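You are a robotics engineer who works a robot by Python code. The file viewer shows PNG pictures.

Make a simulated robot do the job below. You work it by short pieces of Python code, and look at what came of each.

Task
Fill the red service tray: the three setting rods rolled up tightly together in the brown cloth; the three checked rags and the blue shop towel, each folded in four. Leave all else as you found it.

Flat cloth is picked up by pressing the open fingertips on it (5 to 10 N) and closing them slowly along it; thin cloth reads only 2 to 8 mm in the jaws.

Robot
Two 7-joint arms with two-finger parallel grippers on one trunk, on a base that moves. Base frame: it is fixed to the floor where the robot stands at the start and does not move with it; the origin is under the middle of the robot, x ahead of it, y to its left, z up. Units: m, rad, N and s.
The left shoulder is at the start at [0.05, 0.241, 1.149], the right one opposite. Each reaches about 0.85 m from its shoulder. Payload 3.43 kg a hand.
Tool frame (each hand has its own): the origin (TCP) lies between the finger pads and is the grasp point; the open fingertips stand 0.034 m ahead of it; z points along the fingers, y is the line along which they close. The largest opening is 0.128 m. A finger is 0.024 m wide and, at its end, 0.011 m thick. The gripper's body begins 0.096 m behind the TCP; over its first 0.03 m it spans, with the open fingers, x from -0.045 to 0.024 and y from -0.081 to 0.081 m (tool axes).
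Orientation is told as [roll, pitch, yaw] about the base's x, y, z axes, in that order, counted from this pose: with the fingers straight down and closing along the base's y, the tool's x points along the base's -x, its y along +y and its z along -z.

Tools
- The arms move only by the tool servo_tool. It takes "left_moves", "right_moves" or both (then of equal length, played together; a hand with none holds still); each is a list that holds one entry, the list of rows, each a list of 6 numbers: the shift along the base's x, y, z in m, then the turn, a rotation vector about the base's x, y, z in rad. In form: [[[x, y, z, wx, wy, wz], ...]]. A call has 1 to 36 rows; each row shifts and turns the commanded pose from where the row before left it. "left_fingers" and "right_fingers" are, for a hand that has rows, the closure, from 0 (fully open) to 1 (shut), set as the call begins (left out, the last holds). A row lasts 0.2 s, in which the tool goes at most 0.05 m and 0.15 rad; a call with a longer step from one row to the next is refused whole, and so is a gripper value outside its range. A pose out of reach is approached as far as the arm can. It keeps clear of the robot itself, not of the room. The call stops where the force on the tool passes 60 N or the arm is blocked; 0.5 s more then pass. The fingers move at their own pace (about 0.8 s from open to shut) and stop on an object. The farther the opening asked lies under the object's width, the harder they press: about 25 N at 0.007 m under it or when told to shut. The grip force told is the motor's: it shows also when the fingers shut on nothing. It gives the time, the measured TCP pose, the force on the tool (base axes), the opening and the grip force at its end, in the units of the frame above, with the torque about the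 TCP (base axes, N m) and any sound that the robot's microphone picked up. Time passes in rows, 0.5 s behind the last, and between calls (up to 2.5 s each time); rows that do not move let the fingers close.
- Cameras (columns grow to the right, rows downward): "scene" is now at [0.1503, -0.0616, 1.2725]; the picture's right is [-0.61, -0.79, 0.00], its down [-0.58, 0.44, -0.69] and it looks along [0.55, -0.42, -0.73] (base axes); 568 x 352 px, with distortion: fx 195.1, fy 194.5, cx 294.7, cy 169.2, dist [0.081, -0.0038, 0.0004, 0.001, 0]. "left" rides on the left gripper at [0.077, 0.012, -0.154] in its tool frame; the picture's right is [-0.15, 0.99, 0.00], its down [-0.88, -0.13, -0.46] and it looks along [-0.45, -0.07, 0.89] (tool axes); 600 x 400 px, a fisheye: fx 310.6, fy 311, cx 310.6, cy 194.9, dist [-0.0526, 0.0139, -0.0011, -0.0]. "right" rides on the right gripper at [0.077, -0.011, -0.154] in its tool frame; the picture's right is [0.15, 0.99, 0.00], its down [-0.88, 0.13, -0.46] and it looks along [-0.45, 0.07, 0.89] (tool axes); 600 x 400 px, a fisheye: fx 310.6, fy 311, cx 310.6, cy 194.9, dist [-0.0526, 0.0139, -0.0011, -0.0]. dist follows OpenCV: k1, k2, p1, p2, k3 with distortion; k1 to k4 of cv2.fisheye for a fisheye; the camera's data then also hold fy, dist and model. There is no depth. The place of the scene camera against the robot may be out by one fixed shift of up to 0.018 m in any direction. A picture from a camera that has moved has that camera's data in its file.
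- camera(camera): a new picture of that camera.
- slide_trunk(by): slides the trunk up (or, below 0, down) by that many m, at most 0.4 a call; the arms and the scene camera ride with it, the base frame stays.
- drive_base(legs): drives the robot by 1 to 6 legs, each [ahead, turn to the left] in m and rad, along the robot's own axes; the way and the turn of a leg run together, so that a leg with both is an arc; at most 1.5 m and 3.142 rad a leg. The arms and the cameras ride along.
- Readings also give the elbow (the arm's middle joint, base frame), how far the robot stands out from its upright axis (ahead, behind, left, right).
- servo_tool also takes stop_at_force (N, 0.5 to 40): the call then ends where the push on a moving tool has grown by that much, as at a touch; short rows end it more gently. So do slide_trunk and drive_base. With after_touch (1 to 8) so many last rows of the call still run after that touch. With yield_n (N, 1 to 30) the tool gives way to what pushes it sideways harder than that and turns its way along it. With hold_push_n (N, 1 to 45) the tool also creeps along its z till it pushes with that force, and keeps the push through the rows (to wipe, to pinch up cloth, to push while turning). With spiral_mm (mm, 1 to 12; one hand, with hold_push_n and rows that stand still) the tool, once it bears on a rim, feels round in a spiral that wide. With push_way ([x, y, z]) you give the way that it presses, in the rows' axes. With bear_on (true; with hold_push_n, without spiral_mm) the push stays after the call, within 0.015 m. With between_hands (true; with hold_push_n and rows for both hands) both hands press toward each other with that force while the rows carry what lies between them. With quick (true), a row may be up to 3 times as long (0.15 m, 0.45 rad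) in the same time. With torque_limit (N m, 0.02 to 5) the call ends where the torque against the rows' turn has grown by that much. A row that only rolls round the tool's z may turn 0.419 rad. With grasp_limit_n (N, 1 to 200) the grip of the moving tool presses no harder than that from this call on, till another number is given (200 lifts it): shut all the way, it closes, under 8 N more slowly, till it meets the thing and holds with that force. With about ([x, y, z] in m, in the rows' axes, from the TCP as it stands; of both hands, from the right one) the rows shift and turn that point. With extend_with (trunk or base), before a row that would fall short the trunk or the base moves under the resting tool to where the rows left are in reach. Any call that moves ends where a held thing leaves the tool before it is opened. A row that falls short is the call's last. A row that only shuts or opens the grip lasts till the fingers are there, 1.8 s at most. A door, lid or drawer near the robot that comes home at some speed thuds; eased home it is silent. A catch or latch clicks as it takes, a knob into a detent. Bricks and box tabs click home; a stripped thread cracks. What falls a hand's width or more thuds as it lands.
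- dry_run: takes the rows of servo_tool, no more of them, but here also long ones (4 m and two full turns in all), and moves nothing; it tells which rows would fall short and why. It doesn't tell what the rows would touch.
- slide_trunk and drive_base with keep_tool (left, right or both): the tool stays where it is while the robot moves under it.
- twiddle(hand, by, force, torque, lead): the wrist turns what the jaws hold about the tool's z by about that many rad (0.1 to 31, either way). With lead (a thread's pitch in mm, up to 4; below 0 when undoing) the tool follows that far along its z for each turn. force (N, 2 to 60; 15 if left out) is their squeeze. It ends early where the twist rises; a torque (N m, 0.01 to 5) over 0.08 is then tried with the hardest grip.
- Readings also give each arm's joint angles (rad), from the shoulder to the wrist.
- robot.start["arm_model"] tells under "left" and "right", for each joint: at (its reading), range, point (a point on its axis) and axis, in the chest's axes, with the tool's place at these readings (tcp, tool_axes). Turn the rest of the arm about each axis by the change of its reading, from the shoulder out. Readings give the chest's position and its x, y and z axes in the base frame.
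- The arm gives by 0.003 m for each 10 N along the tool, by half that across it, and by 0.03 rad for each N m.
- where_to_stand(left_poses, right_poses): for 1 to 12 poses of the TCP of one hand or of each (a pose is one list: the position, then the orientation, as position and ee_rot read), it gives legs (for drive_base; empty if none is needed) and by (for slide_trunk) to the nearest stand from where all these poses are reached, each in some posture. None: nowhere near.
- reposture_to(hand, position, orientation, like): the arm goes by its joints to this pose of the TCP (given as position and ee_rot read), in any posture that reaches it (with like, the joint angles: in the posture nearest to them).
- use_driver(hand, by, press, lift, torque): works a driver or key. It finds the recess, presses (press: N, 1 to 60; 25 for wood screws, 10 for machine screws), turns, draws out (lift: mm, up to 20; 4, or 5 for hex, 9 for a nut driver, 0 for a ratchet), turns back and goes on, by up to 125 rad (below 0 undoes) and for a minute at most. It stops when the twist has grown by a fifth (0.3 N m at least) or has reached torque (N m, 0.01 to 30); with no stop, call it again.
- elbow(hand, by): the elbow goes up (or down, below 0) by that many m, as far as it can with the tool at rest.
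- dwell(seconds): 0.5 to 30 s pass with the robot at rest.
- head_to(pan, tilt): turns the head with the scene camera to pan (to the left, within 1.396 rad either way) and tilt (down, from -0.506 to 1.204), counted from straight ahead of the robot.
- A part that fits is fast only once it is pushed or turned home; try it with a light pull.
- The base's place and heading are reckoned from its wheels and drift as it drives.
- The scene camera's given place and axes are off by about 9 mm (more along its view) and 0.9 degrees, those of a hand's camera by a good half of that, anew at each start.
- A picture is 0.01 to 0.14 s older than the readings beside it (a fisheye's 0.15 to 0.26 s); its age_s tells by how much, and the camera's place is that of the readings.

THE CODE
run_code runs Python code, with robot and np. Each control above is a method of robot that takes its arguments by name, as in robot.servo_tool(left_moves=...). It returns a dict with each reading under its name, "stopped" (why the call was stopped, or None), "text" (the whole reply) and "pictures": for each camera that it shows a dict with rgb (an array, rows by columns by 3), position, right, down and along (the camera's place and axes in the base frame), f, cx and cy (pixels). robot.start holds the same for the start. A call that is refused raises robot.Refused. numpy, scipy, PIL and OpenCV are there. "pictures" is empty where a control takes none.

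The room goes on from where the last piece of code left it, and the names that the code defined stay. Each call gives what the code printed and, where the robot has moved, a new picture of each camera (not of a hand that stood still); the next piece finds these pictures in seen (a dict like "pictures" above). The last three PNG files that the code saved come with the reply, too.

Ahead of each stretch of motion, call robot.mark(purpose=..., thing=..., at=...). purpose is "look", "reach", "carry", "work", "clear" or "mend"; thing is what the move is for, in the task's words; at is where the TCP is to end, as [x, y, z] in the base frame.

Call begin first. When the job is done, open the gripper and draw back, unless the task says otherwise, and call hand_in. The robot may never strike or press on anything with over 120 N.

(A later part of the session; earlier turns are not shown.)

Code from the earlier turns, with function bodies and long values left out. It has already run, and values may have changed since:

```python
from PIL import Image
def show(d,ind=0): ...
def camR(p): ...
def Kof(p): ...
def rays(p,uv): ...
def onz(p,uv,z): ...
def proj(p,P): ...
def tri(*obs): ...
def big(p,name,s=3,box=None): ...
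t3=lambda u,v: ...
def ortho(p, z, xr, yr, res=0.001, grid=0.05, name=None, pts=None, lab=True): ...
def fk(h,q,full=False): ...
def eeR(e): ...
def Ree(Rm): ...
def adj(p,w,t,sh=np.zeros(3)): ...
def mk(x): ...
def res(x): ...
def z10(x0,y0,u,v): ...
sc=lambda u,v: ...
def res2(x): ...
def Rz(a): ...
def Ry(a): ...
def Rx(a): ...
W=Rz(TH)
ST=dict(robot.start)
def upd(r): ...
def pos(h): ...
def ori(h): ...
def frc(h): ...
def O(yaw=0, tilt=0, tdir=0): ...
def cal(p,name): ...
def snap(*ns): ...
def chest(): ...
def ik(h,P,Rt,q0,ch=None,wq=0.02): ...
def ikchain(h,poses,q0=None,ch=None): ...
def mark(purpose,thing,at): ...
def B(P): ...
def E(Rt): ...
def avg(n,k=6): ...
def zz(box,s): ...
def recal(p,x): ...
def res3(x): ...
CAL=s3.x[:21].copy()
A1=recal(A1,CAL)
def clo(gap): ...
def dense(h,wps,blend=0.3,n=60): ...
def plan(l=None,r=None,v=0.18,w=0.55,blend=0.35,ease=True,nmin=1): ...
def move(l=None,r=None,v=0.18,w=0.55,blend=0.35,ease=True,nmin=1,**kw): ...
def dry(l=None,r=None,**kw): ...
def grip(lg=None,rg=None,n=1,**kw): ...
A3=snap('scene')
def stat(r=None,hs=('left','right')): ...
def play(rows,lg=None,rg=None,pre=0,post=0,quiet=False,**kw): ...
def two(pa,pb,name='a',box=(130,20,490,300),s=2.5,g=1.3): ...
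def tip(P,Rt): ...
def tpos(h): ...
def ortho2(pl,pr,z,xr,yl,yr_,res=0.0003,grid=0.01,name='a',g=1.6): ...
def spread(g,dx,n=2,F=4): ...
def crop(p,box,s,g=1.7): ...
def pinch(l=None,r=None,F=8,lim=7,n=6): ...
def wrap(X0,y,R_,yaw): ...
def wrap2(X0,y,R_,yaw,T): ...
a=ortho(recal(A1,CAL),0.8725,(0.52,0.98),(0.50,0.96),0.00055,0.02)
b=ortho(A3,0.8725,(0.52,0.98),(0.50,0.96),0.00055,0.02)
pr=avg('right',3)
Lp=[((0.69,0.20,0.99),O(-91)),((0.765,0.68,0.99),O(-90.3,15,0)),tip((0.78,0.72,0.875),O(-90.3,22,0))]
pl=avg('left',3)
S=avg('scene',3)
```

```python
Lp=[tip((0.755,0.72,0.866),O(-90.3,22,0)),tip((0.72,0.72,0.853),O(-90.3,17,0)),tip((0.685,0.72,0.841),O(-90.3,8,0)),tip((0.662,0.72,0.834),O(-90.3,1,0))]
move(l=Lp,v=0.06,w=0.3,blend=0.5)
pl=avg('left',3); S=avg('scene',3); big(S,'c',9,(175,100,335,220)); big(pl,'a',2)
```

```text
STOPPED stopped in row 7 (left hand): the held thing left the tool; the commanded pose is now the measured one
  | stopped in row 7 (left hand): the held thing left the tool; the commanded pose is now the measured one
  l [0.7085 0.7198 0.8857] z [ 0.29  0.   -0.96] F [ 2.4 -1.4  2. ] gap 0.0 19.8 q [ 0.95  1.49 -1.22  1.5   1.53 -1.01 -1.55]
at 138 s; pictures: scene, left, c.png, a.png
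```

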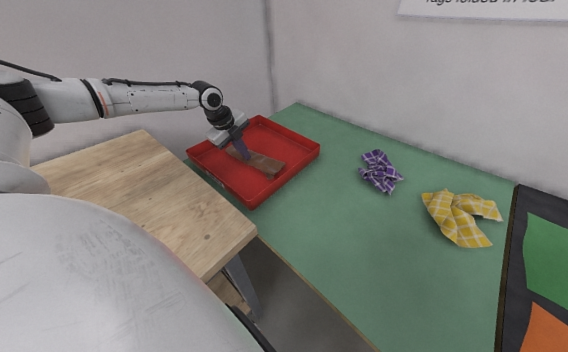

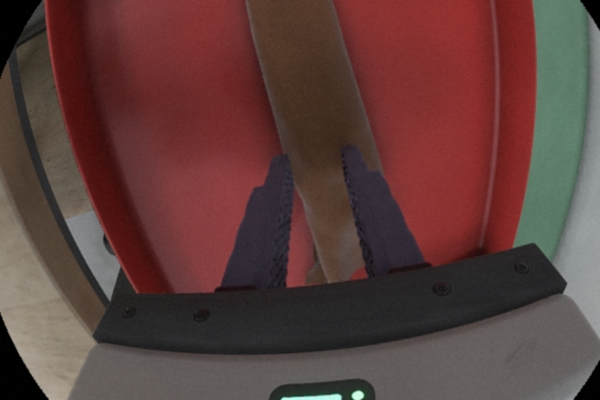

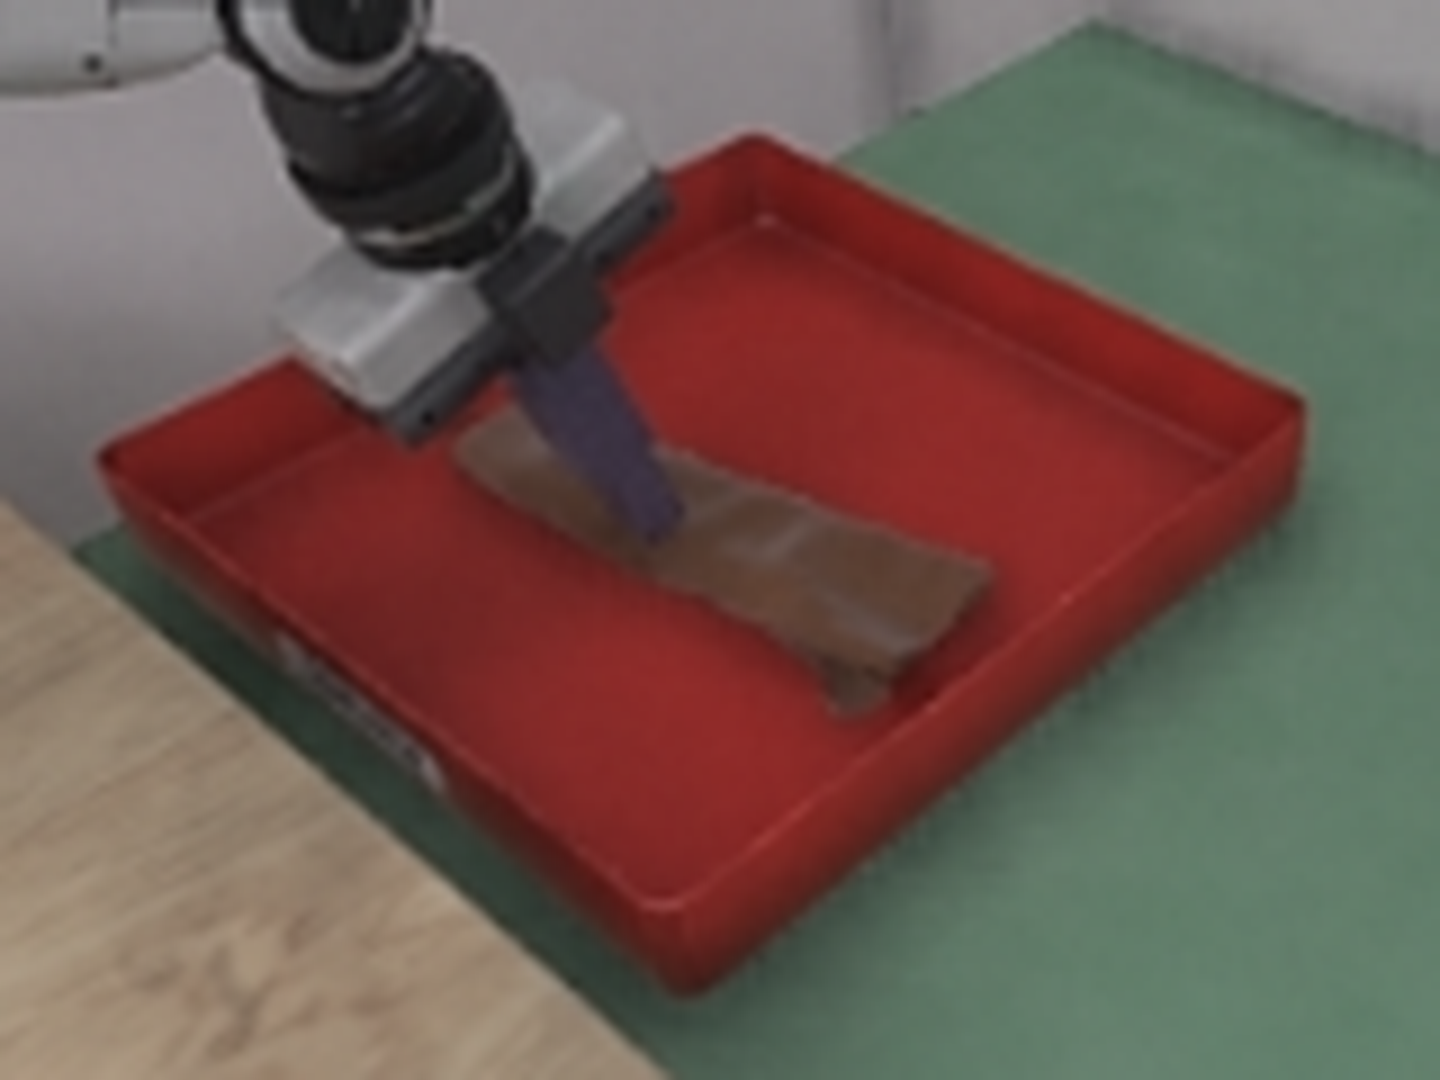

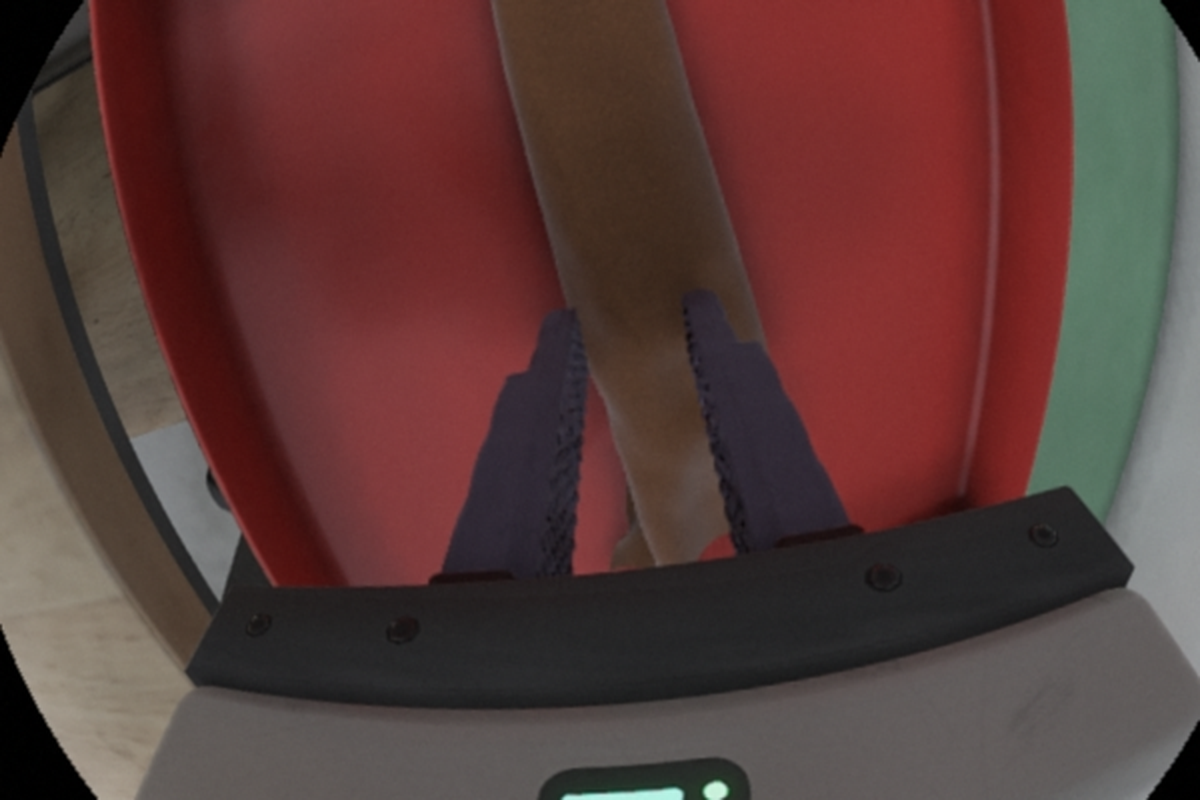

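```python
mark('clear','the roll of setting rods',(0.735,0.72,0.99))
move(l=[tip((0.712,0.72,0.89),O(-90,10,0)),tip((0.735,0.72,0.955),O(-85,0,0))],v=0.12,lg=0.07)
pl=avg('left',4); S=avg('scene',4); big(S,'c',9,(175,100,335,220)); 
ZT=0.824
a=ortho(pl,0.835,(0.56,0.96),(0.52,0.92),0.00045,0.02); b=ortho(S,0.835,(0.56,0.96),(0.52,0.92),0.00045,0.02)
Image.fromarray(np.clip(np.hstack([a,b])*1.4,0,255).astype(np.uint8)).save('a.png')
```

```text
l [0.7349 0.7192 0.9893] z [-0. -0. -1.] F [ 0.1 -0.5  0.4] gap 0.0702 0.0 q [ 1.29  1.18 -1.09  1.14  1.38 -1.73 -1.57]
at 140 s; pictures: scene, left, c.png, a.png
```

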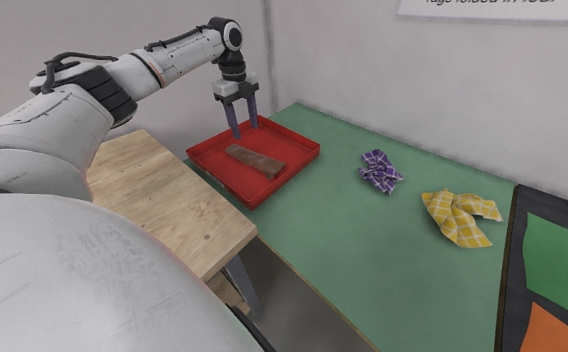

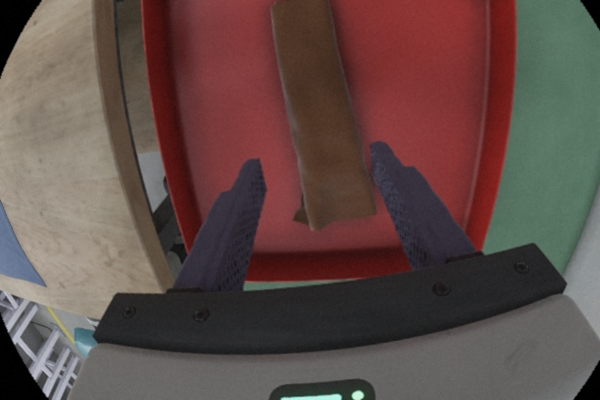

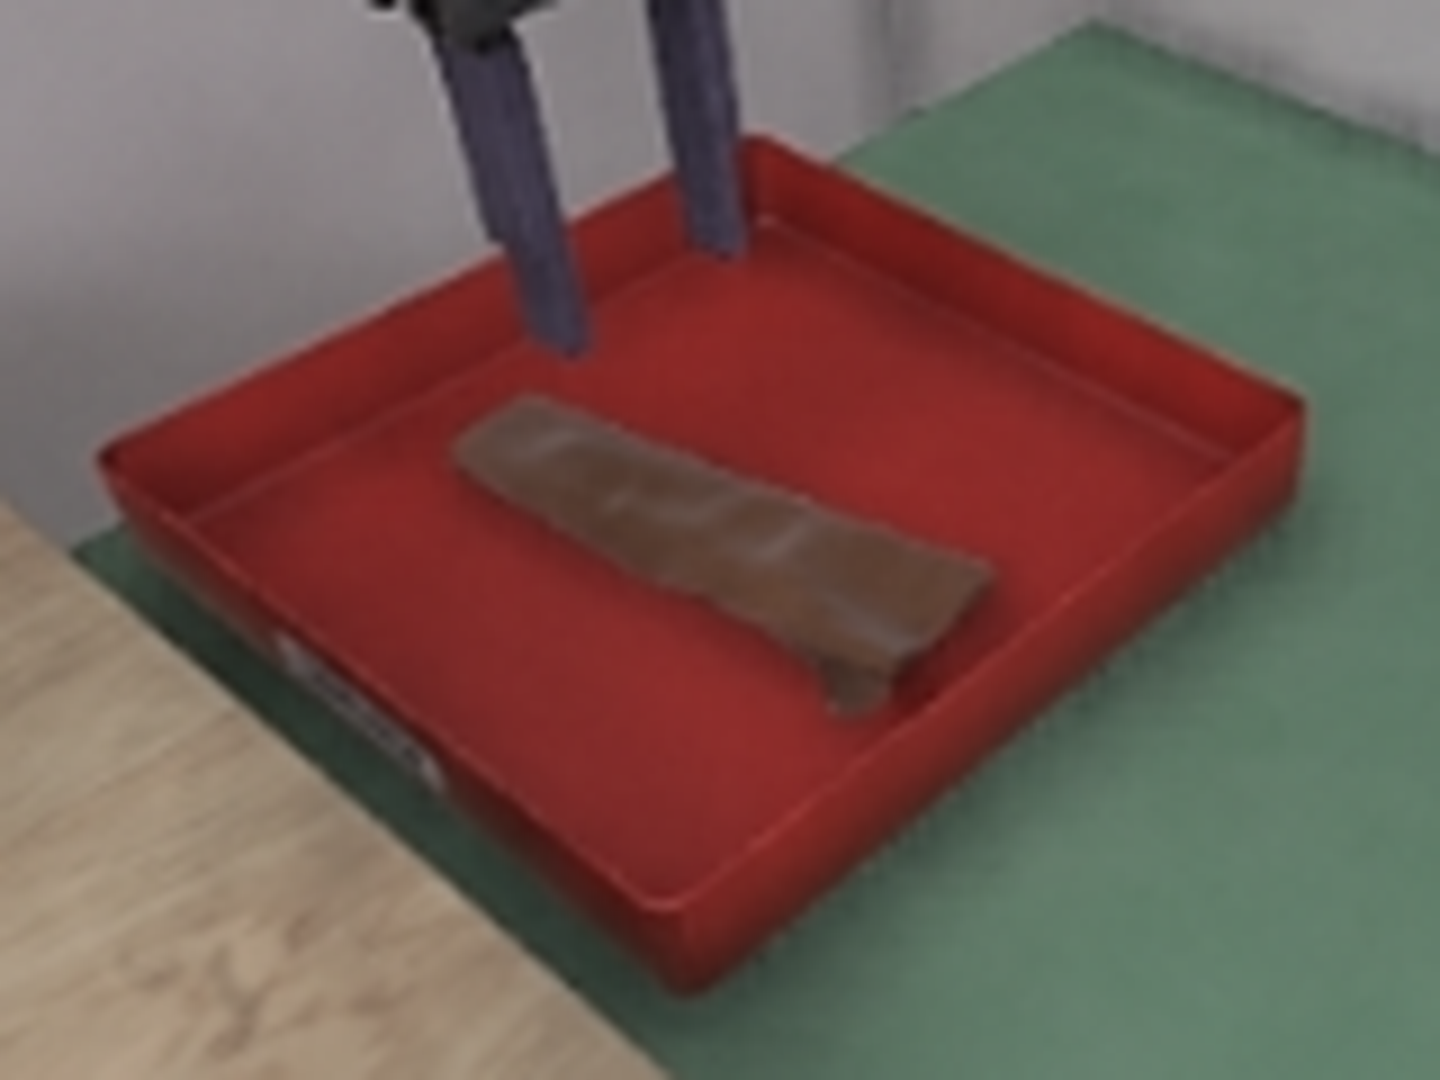

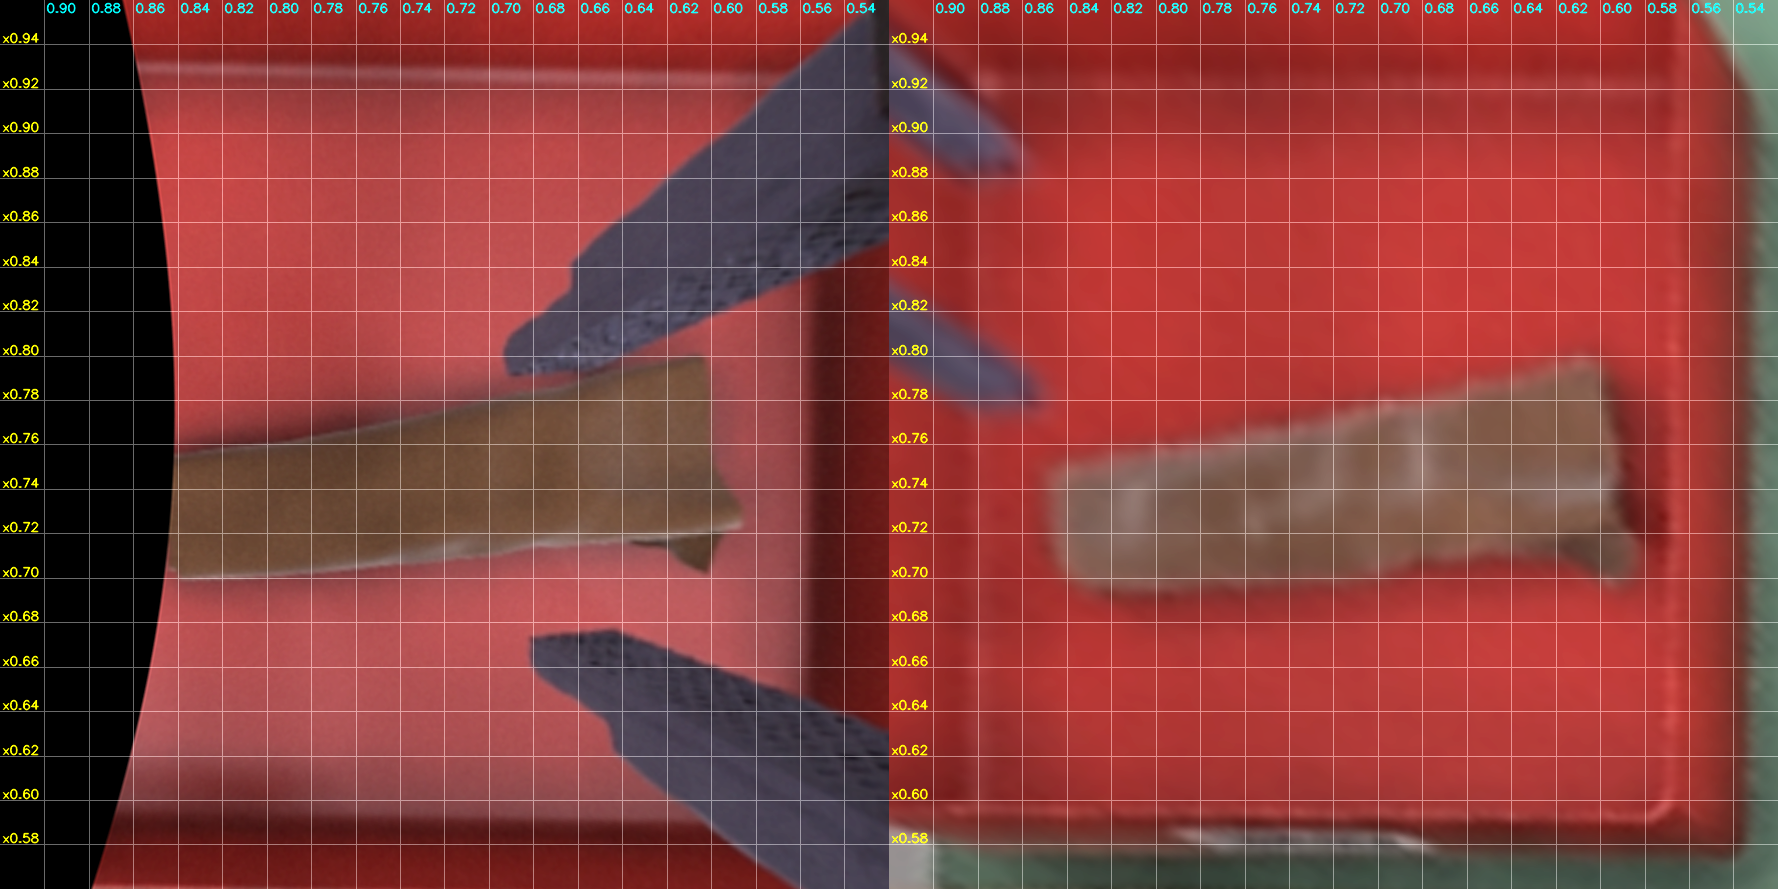

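```python
Sroll=S; PLroll=pl
mark('look','the notice on the wall',pos('left'))
r=upd(robot.head_to(pan=0.3,tilt=0.35))
S=avg('scene',4); big(S,'c',3)
```

```text
at 141 s; pictures: scene, c.png
```

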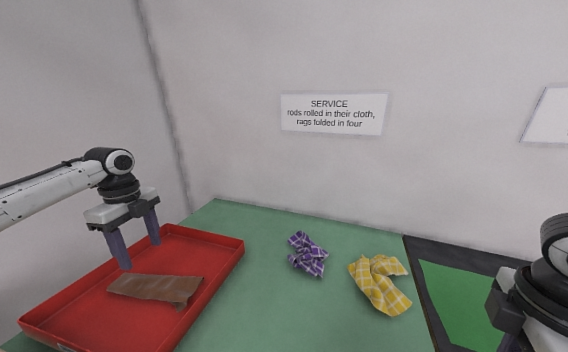

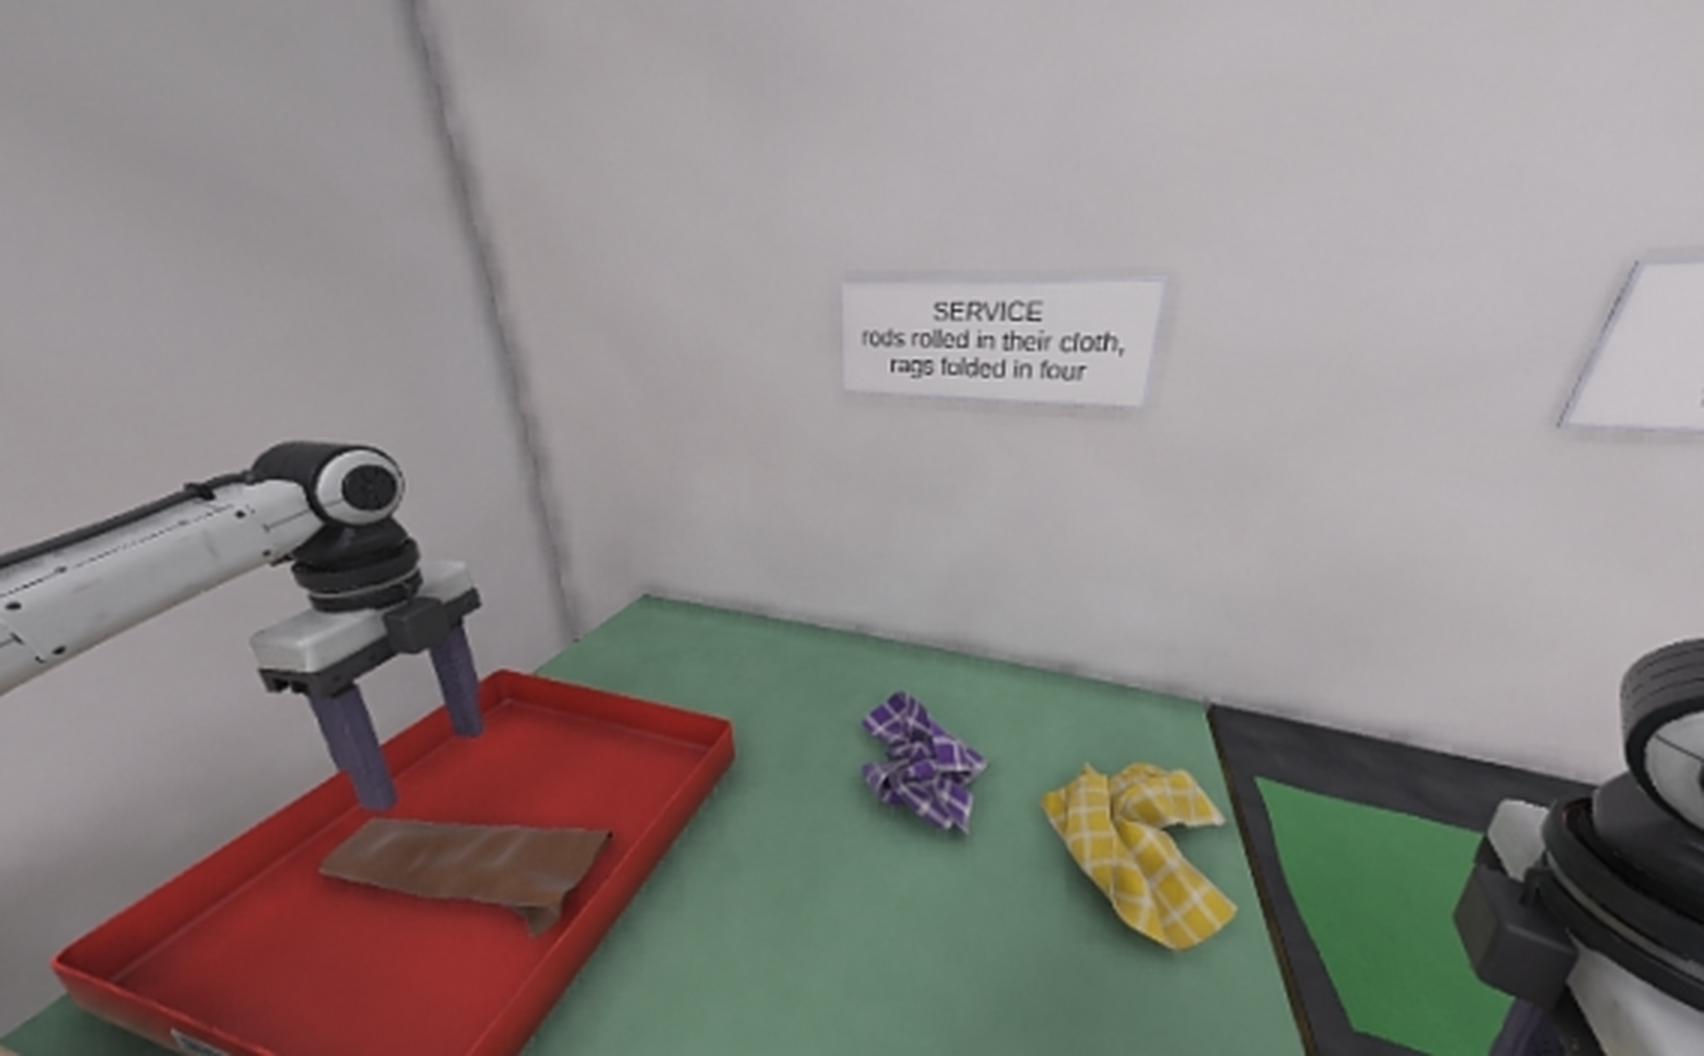

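```python
r=upd(robot.head_to(pan=0.7,tilt=0.75))
mark('mend','the roll of setting rods',(0.751,0.715,0.861))
move(l=[tip((0.751,0.715,0.86),O(-81))],v=0.12,lg=0.057)
pl=avg('left',3)
move(l=[tip((0.751,0.715,0.8262),O(-81))],v=0.03,stop_at_force=7)
print(tpos('left'))
p2=avg('left',3); S=avg('scene',3); big(S,'c',9,(175,100,335,220))
Image.fromarray(np.hstack([crop(pl,(170,0,450,290),3),crop(p2,(170,0,450,290),3)])).save('a.png')
```

```text
l [0.7512 0.7158 0.8938] z [-0. -0. -1.] F [ 1.1 -2.6  0.9] gap 0.0573 0.1 q [ 1.12  1.1  -1.1   1.02  1.37 -1.52 -1.52]
STOPPED stopped in row 6 (left hand): the force on the tool changed by as much as was asked; the commanded pose now lies on the row's line, as far along as the tool got
  | stopped in row 6 (left hand): the force on the tool changed by as much as was asked; the commanded pose now lies on the row's line, as far along as the tool got
  l [0.7512 0.7146 0.875 ] z [-0.  0. -1.] F [ 3.3 -0.5  2.9] gap 0.0573 0.3 q [ 1.12  1.09 -1.16  1.    1.4  -1.46 -1.52]
[0.7511 0.7147 0.841 ]
at 146 s; pictures: scene, left, c.png, a.png
```

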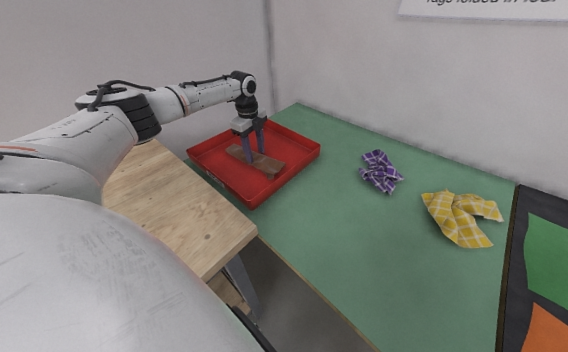

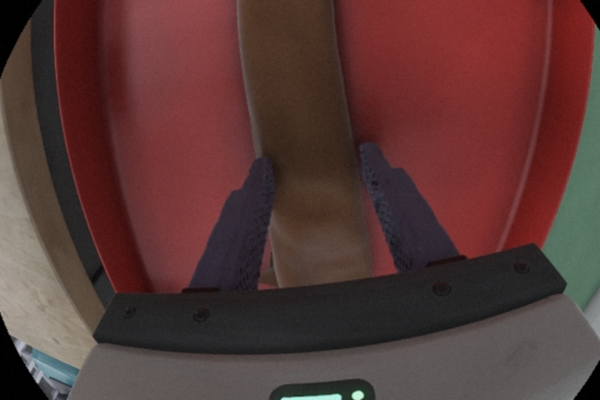

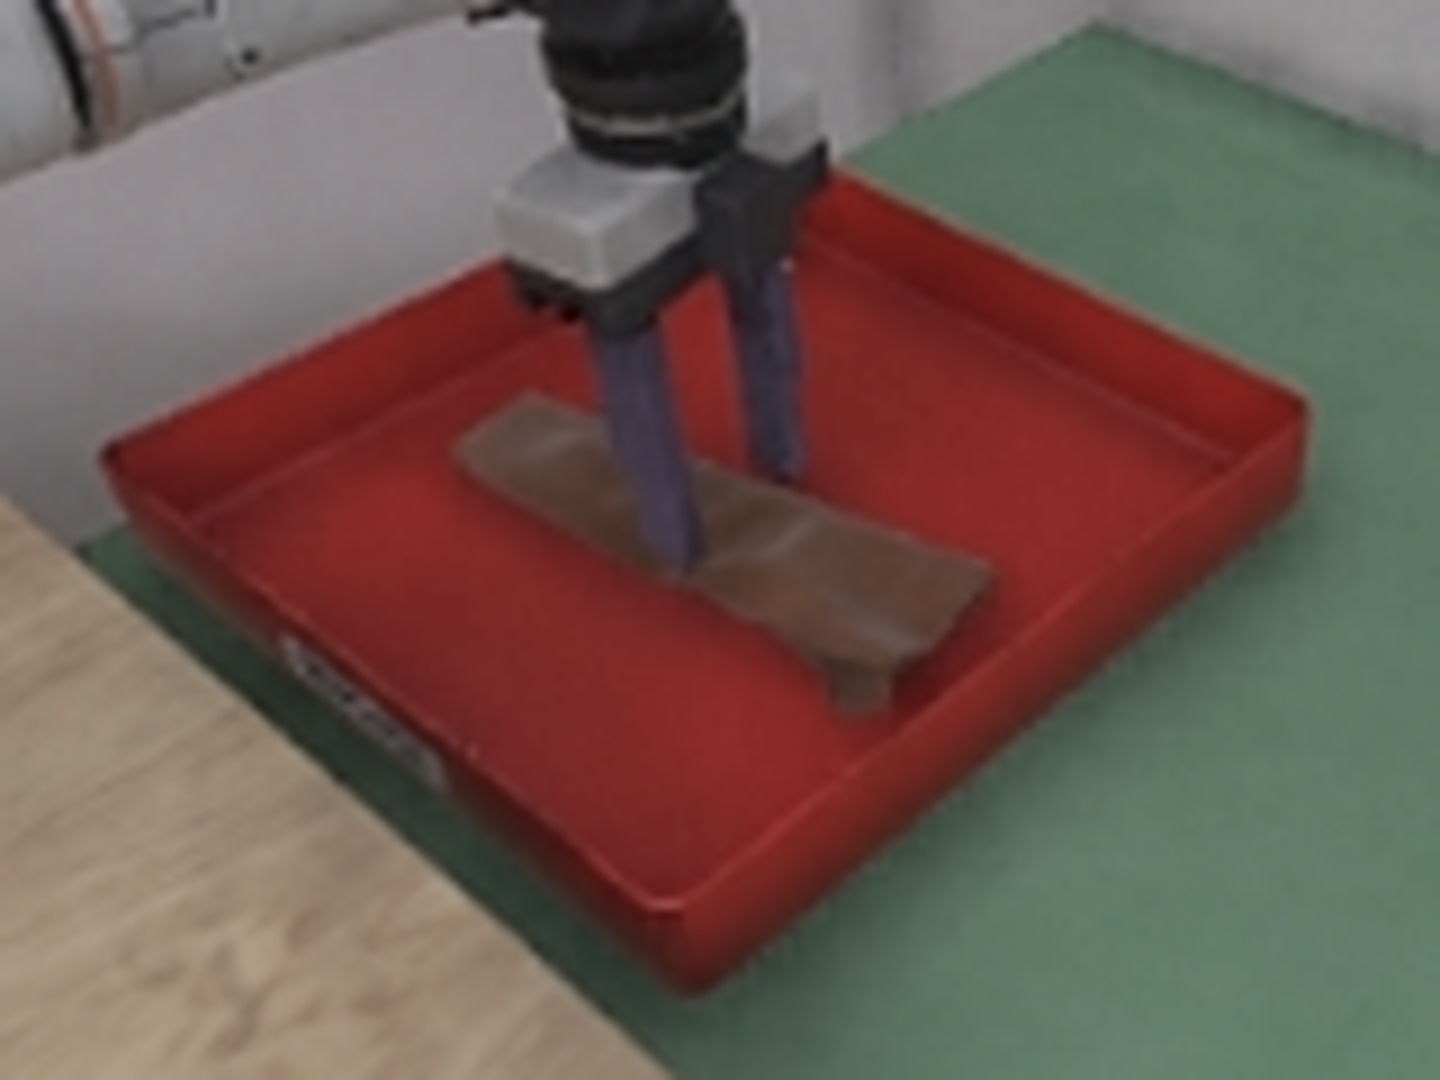

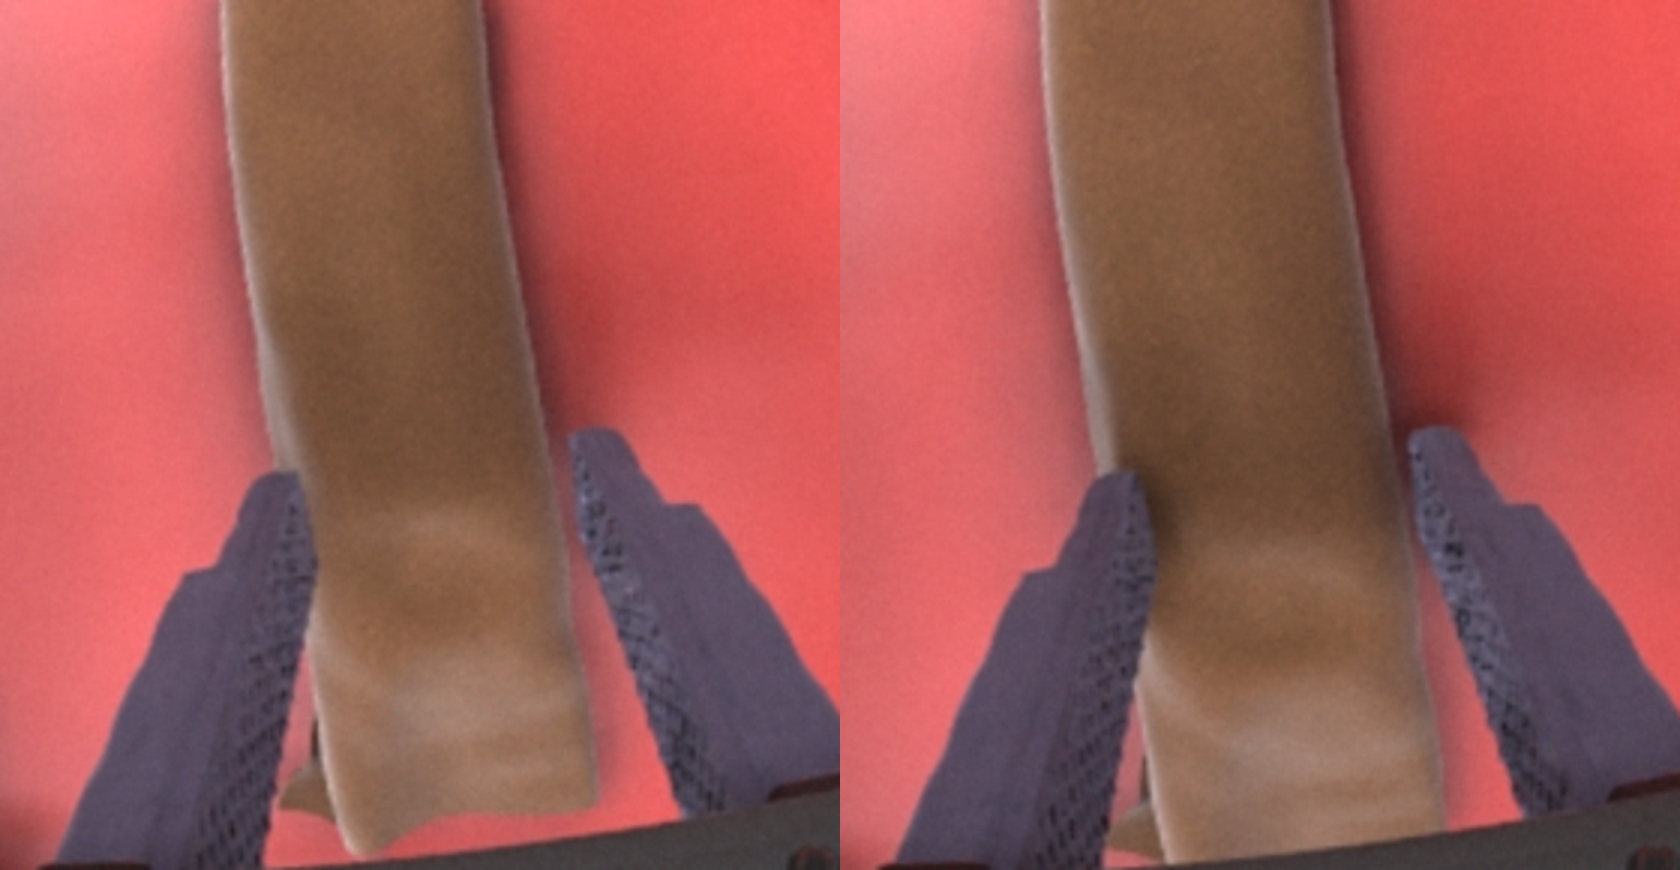

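```python
move(l=[tip((0.7495,0.7145,0.848),O(-81))],v=0.03,ease=False)
move(l=[tip((0.744,0.714,0.848),O(-81)),tip((0.744,0.714,0.826),O(-81))],v=0.03,lg=0.072,blend=0.1,stop_at_force=7)
print(tpos('left'))
grip(lg=0,grasp_limit_n=7)
p2=avg('left',3); S=avg('scene',3); big(S,'c',9,(175,100,335,220))
a=ortho(p2,0.835,(0.66,0.84),(0.56,0.88),0.0003,0.01); Image.fromarray(np.clip(a*1.5,0,255).astype(np.uint8)).save('a.png')
```

```text
l [0.7493 0.7152 0.8811] z [ 0. -0. -1.] F [ 1.4 -0.8 -0.7] gap 0.0573 0.0 q [ 1.12  1.1  -1.16  1.02  1.4  -1.47 -1.53]
  l [0.7437 0.7141 0.8599] z [ 0.    0.01 -1.  ] F [ 1.5 -1.1  1.6] gap 0.0722 0.0 q [ 1.07  1.11 -1.16  1.04  1.4  -1.42 -1.51]
[0.7438 0.7143 0.8259]
  l [0.7443 0.7134 0.86  ] z [-0.  0. -1.] F [ 3.4 -1.5  2.1] gap 0.0444 6.9 q [ 1.07  1.1  -1.16  1.03  1.4  -1.42 -1.51]
at 151 s; pictures: scene, left, c.png, a.png
```

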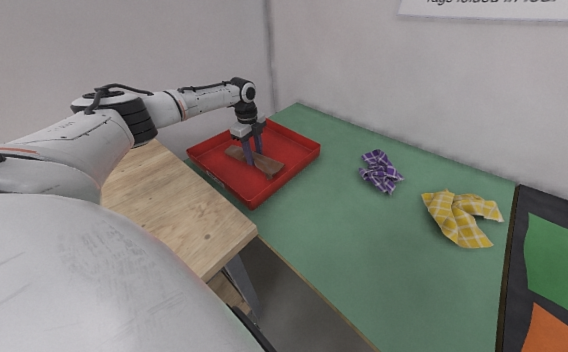

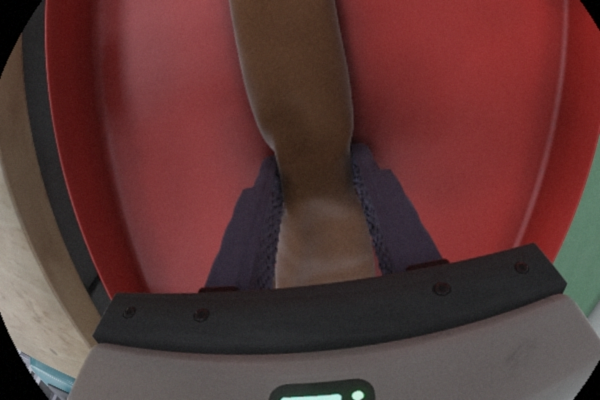

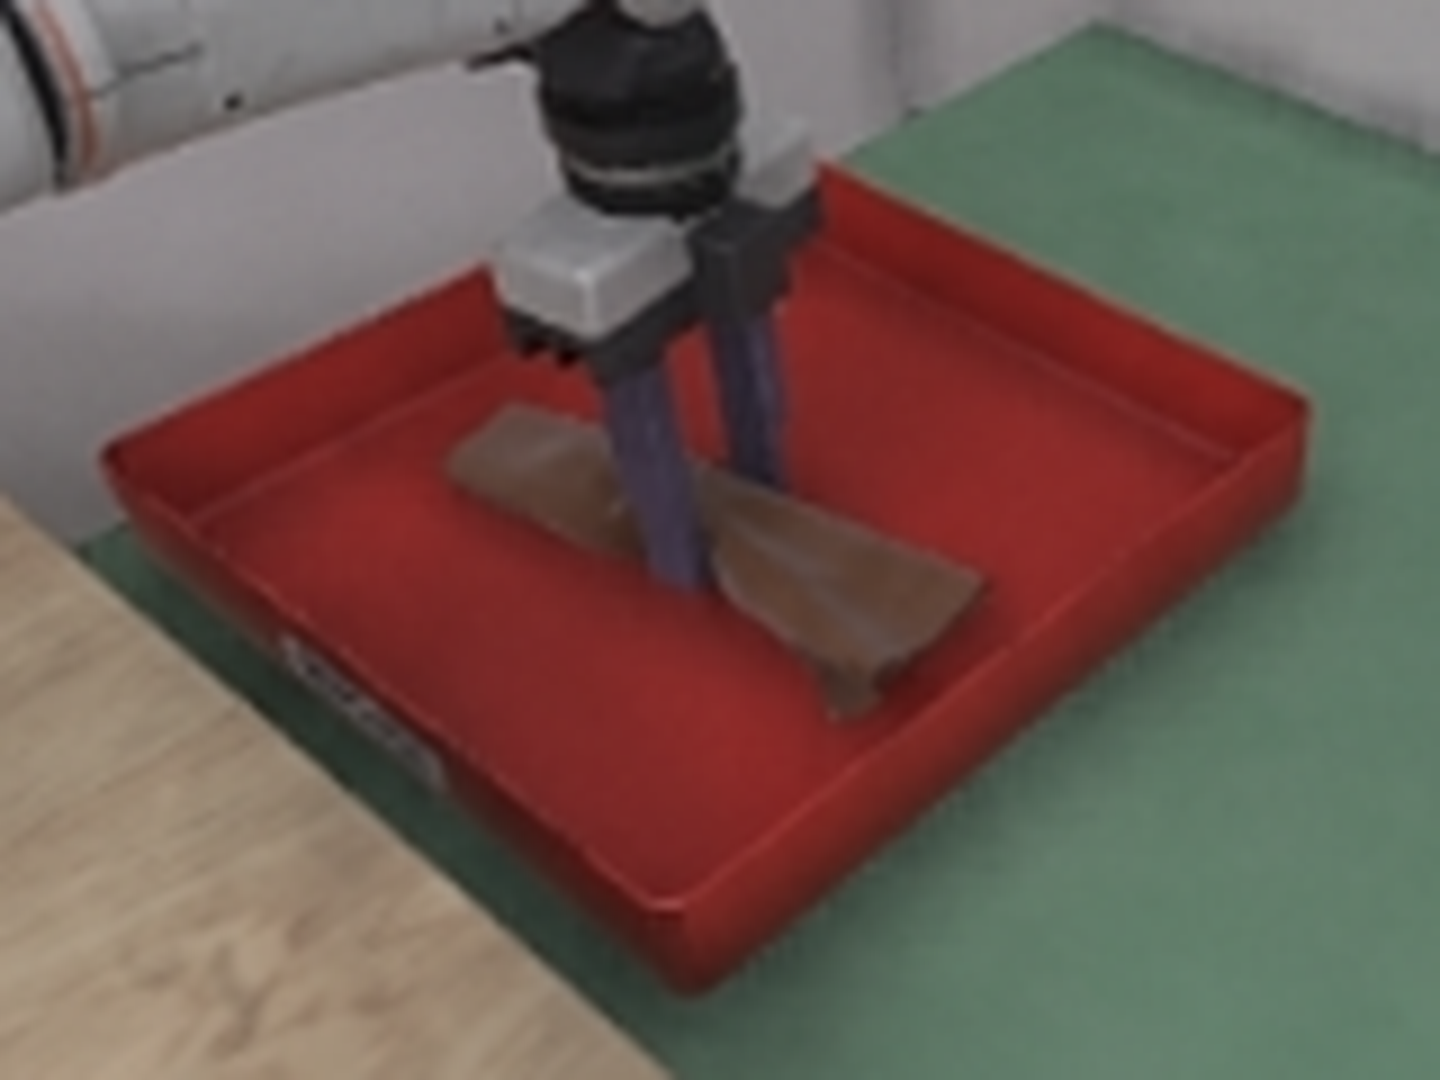

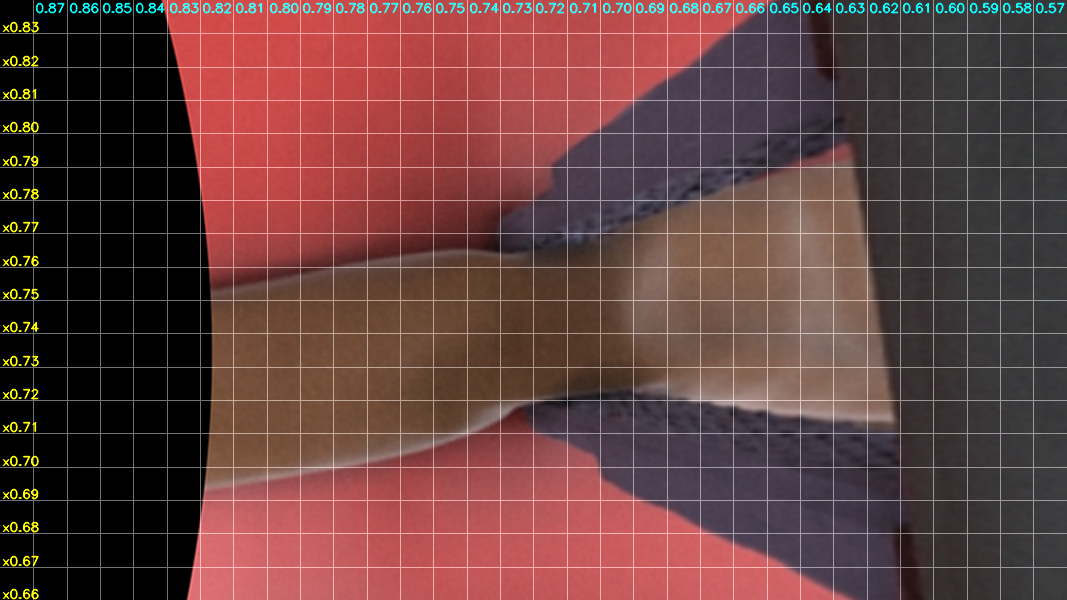

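```python
grip(lg=0,grasp_limit_n=200)
mark('mend','the roll of setting rods',(0.80,0.19,0.859))
Lp=[((0.744,0.70,0.97),O(-82)),((0.715,0.30,0.965),O(-90)),((0.715,0.19,0.905),O(-90)),((0.76,0.19,0.882),O(-90))]
rows=plan(l=Lp,v=0.23,blend=0.3,ease=False)['left']
rows=np.vstack([rows[:1]*0.4,rows[:1]*0.6,rows[1:]])
tail=[np.r_[W@np.array(d),0,0,0] for d in[(0.02,0,-0.012),(0.013,0,-0.007),(0.007,0,-0.0035)]]
play({'left':np.vstack([rows,tail])})
print(ST['t'])
r=upd(robot.head_to(pan=0.05,tilt=0.85))
pl=avg('left',3); S=avg('scene',3); big(S,'c',6,(170,80,400,260)); big(pl,'a',2)
```

```text
l [0.7441 0.7136 0.86  ] z [ 0.    0.01 -1.  ] F [-0.5 -1.4  0.3] gap 0.0439 24.0 q [ 1.07  1.11 -1.16  1.04  1.4  -1.42 -1.5 ]
  l [0.7997 0.1901 0.8598] z [ 0. -0. -1.] F [-0.4 -1.2 -1.5] gap 0.0439 23.7 q [ 1.22  0.14 -1.34  1.08  1.18 -1.56 -0.66]
158.8
at 160 s; pictures: scene, left, c.png, a.png
```

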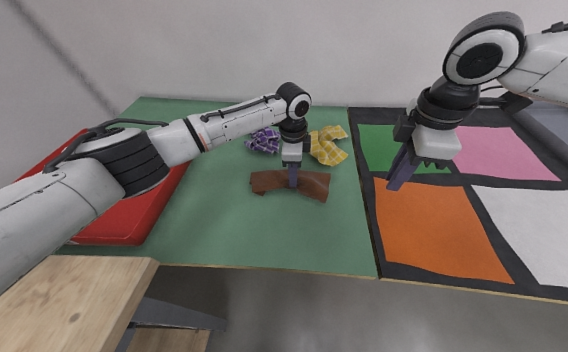

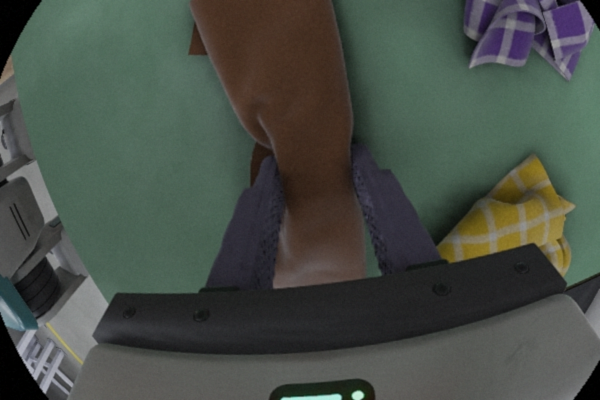

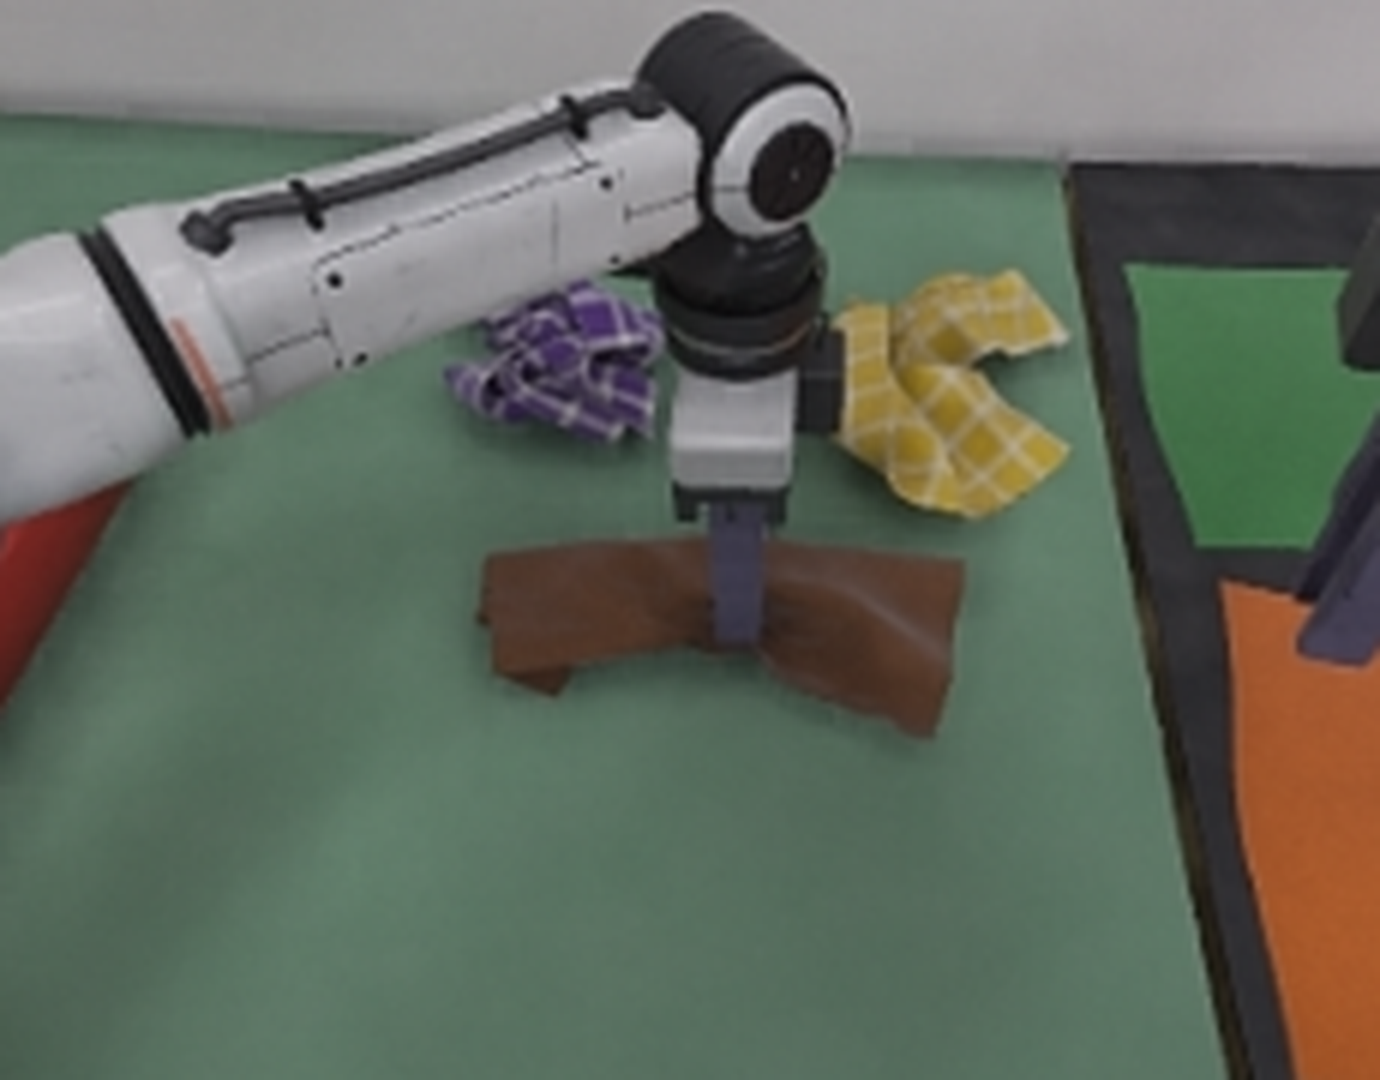

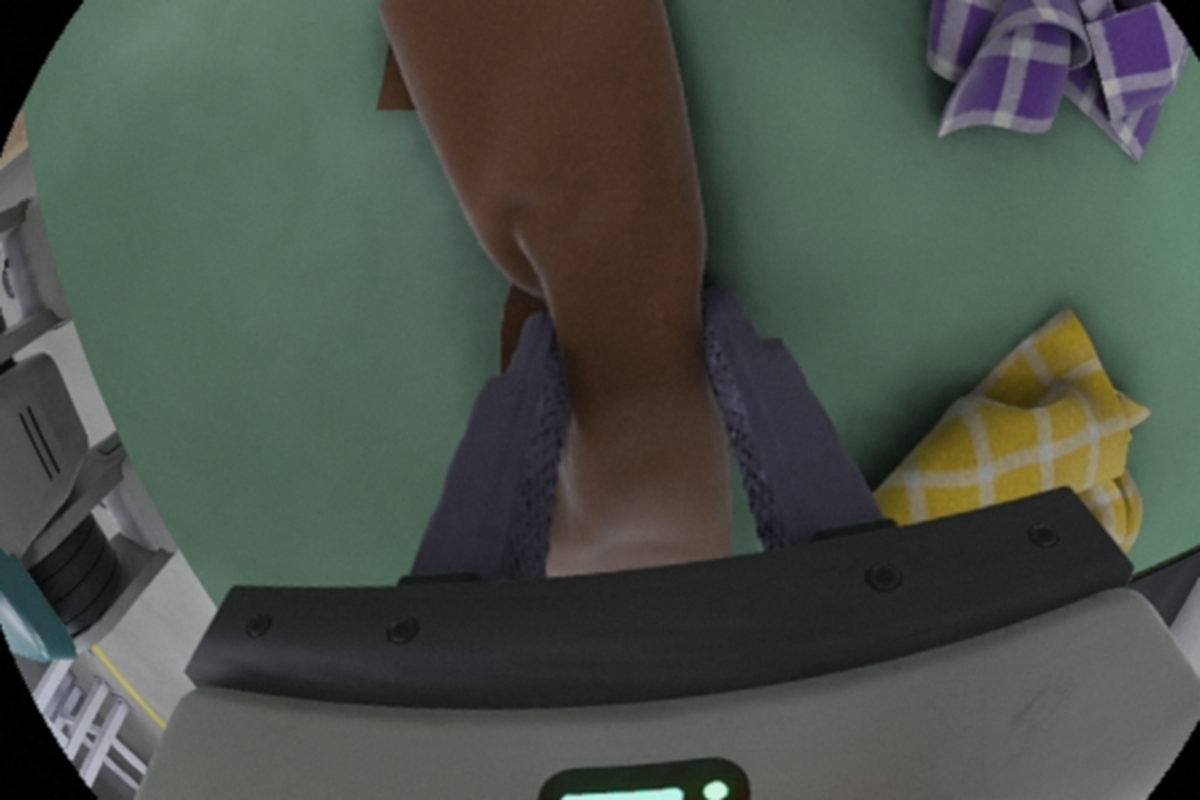

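```python
move(l=[pos('left')+(0,0,-0.0015)],v=0.01,ease=False,quiet=True)
grip(lg=0.056,quiet=True)
mark('reach','the tail of the brown cloth',(0.74,0.28,0.90))
OL,OR=O(-90),O(90)
Lp=[tip((0.80,0.19,0.865),OL),tip((0.77,0.25,0.875),OL),tip((0.745,0.28,0.865),OL)]
Rp=[tip((0.705,-0.03,0.94),O(82)),tip((0.72,0.06,0.89),OR),tip((0.725,0.10,0.865),OR)]
move(l=Lp,r=Rp,v=0.12)
pl=avg('left',4); pr=avg('right',4); S=avg('scene',3); Image.fromarray(crop(S,(230,150,350,220),12,1.6)).save('c.png')
ortho2(pl,pr,0.825,(0.68,0.86),(0.14,0.36),(0.03,0.25),0.00025)
```

```text
l [0.745  0.28   0.8992] z [ 0. -0. -1.] F [ 1.4 -1.9  1.3] gap 0.0559 0.0 q [ 1.2   0.5  -1.29  1.59  1.24 -1.66 -0.55]
  r [0.7249 0.0997 0.8993] z [ 0. -0. -1.] F [-1.1 -0.7  0.1] gap 0.0159 0.1 q [ 1.33  0.34 -1.48  1.55  1.34 -1.57 -0.37]
at 164 s; pictures: scene, right, left, c.png, a.png
```

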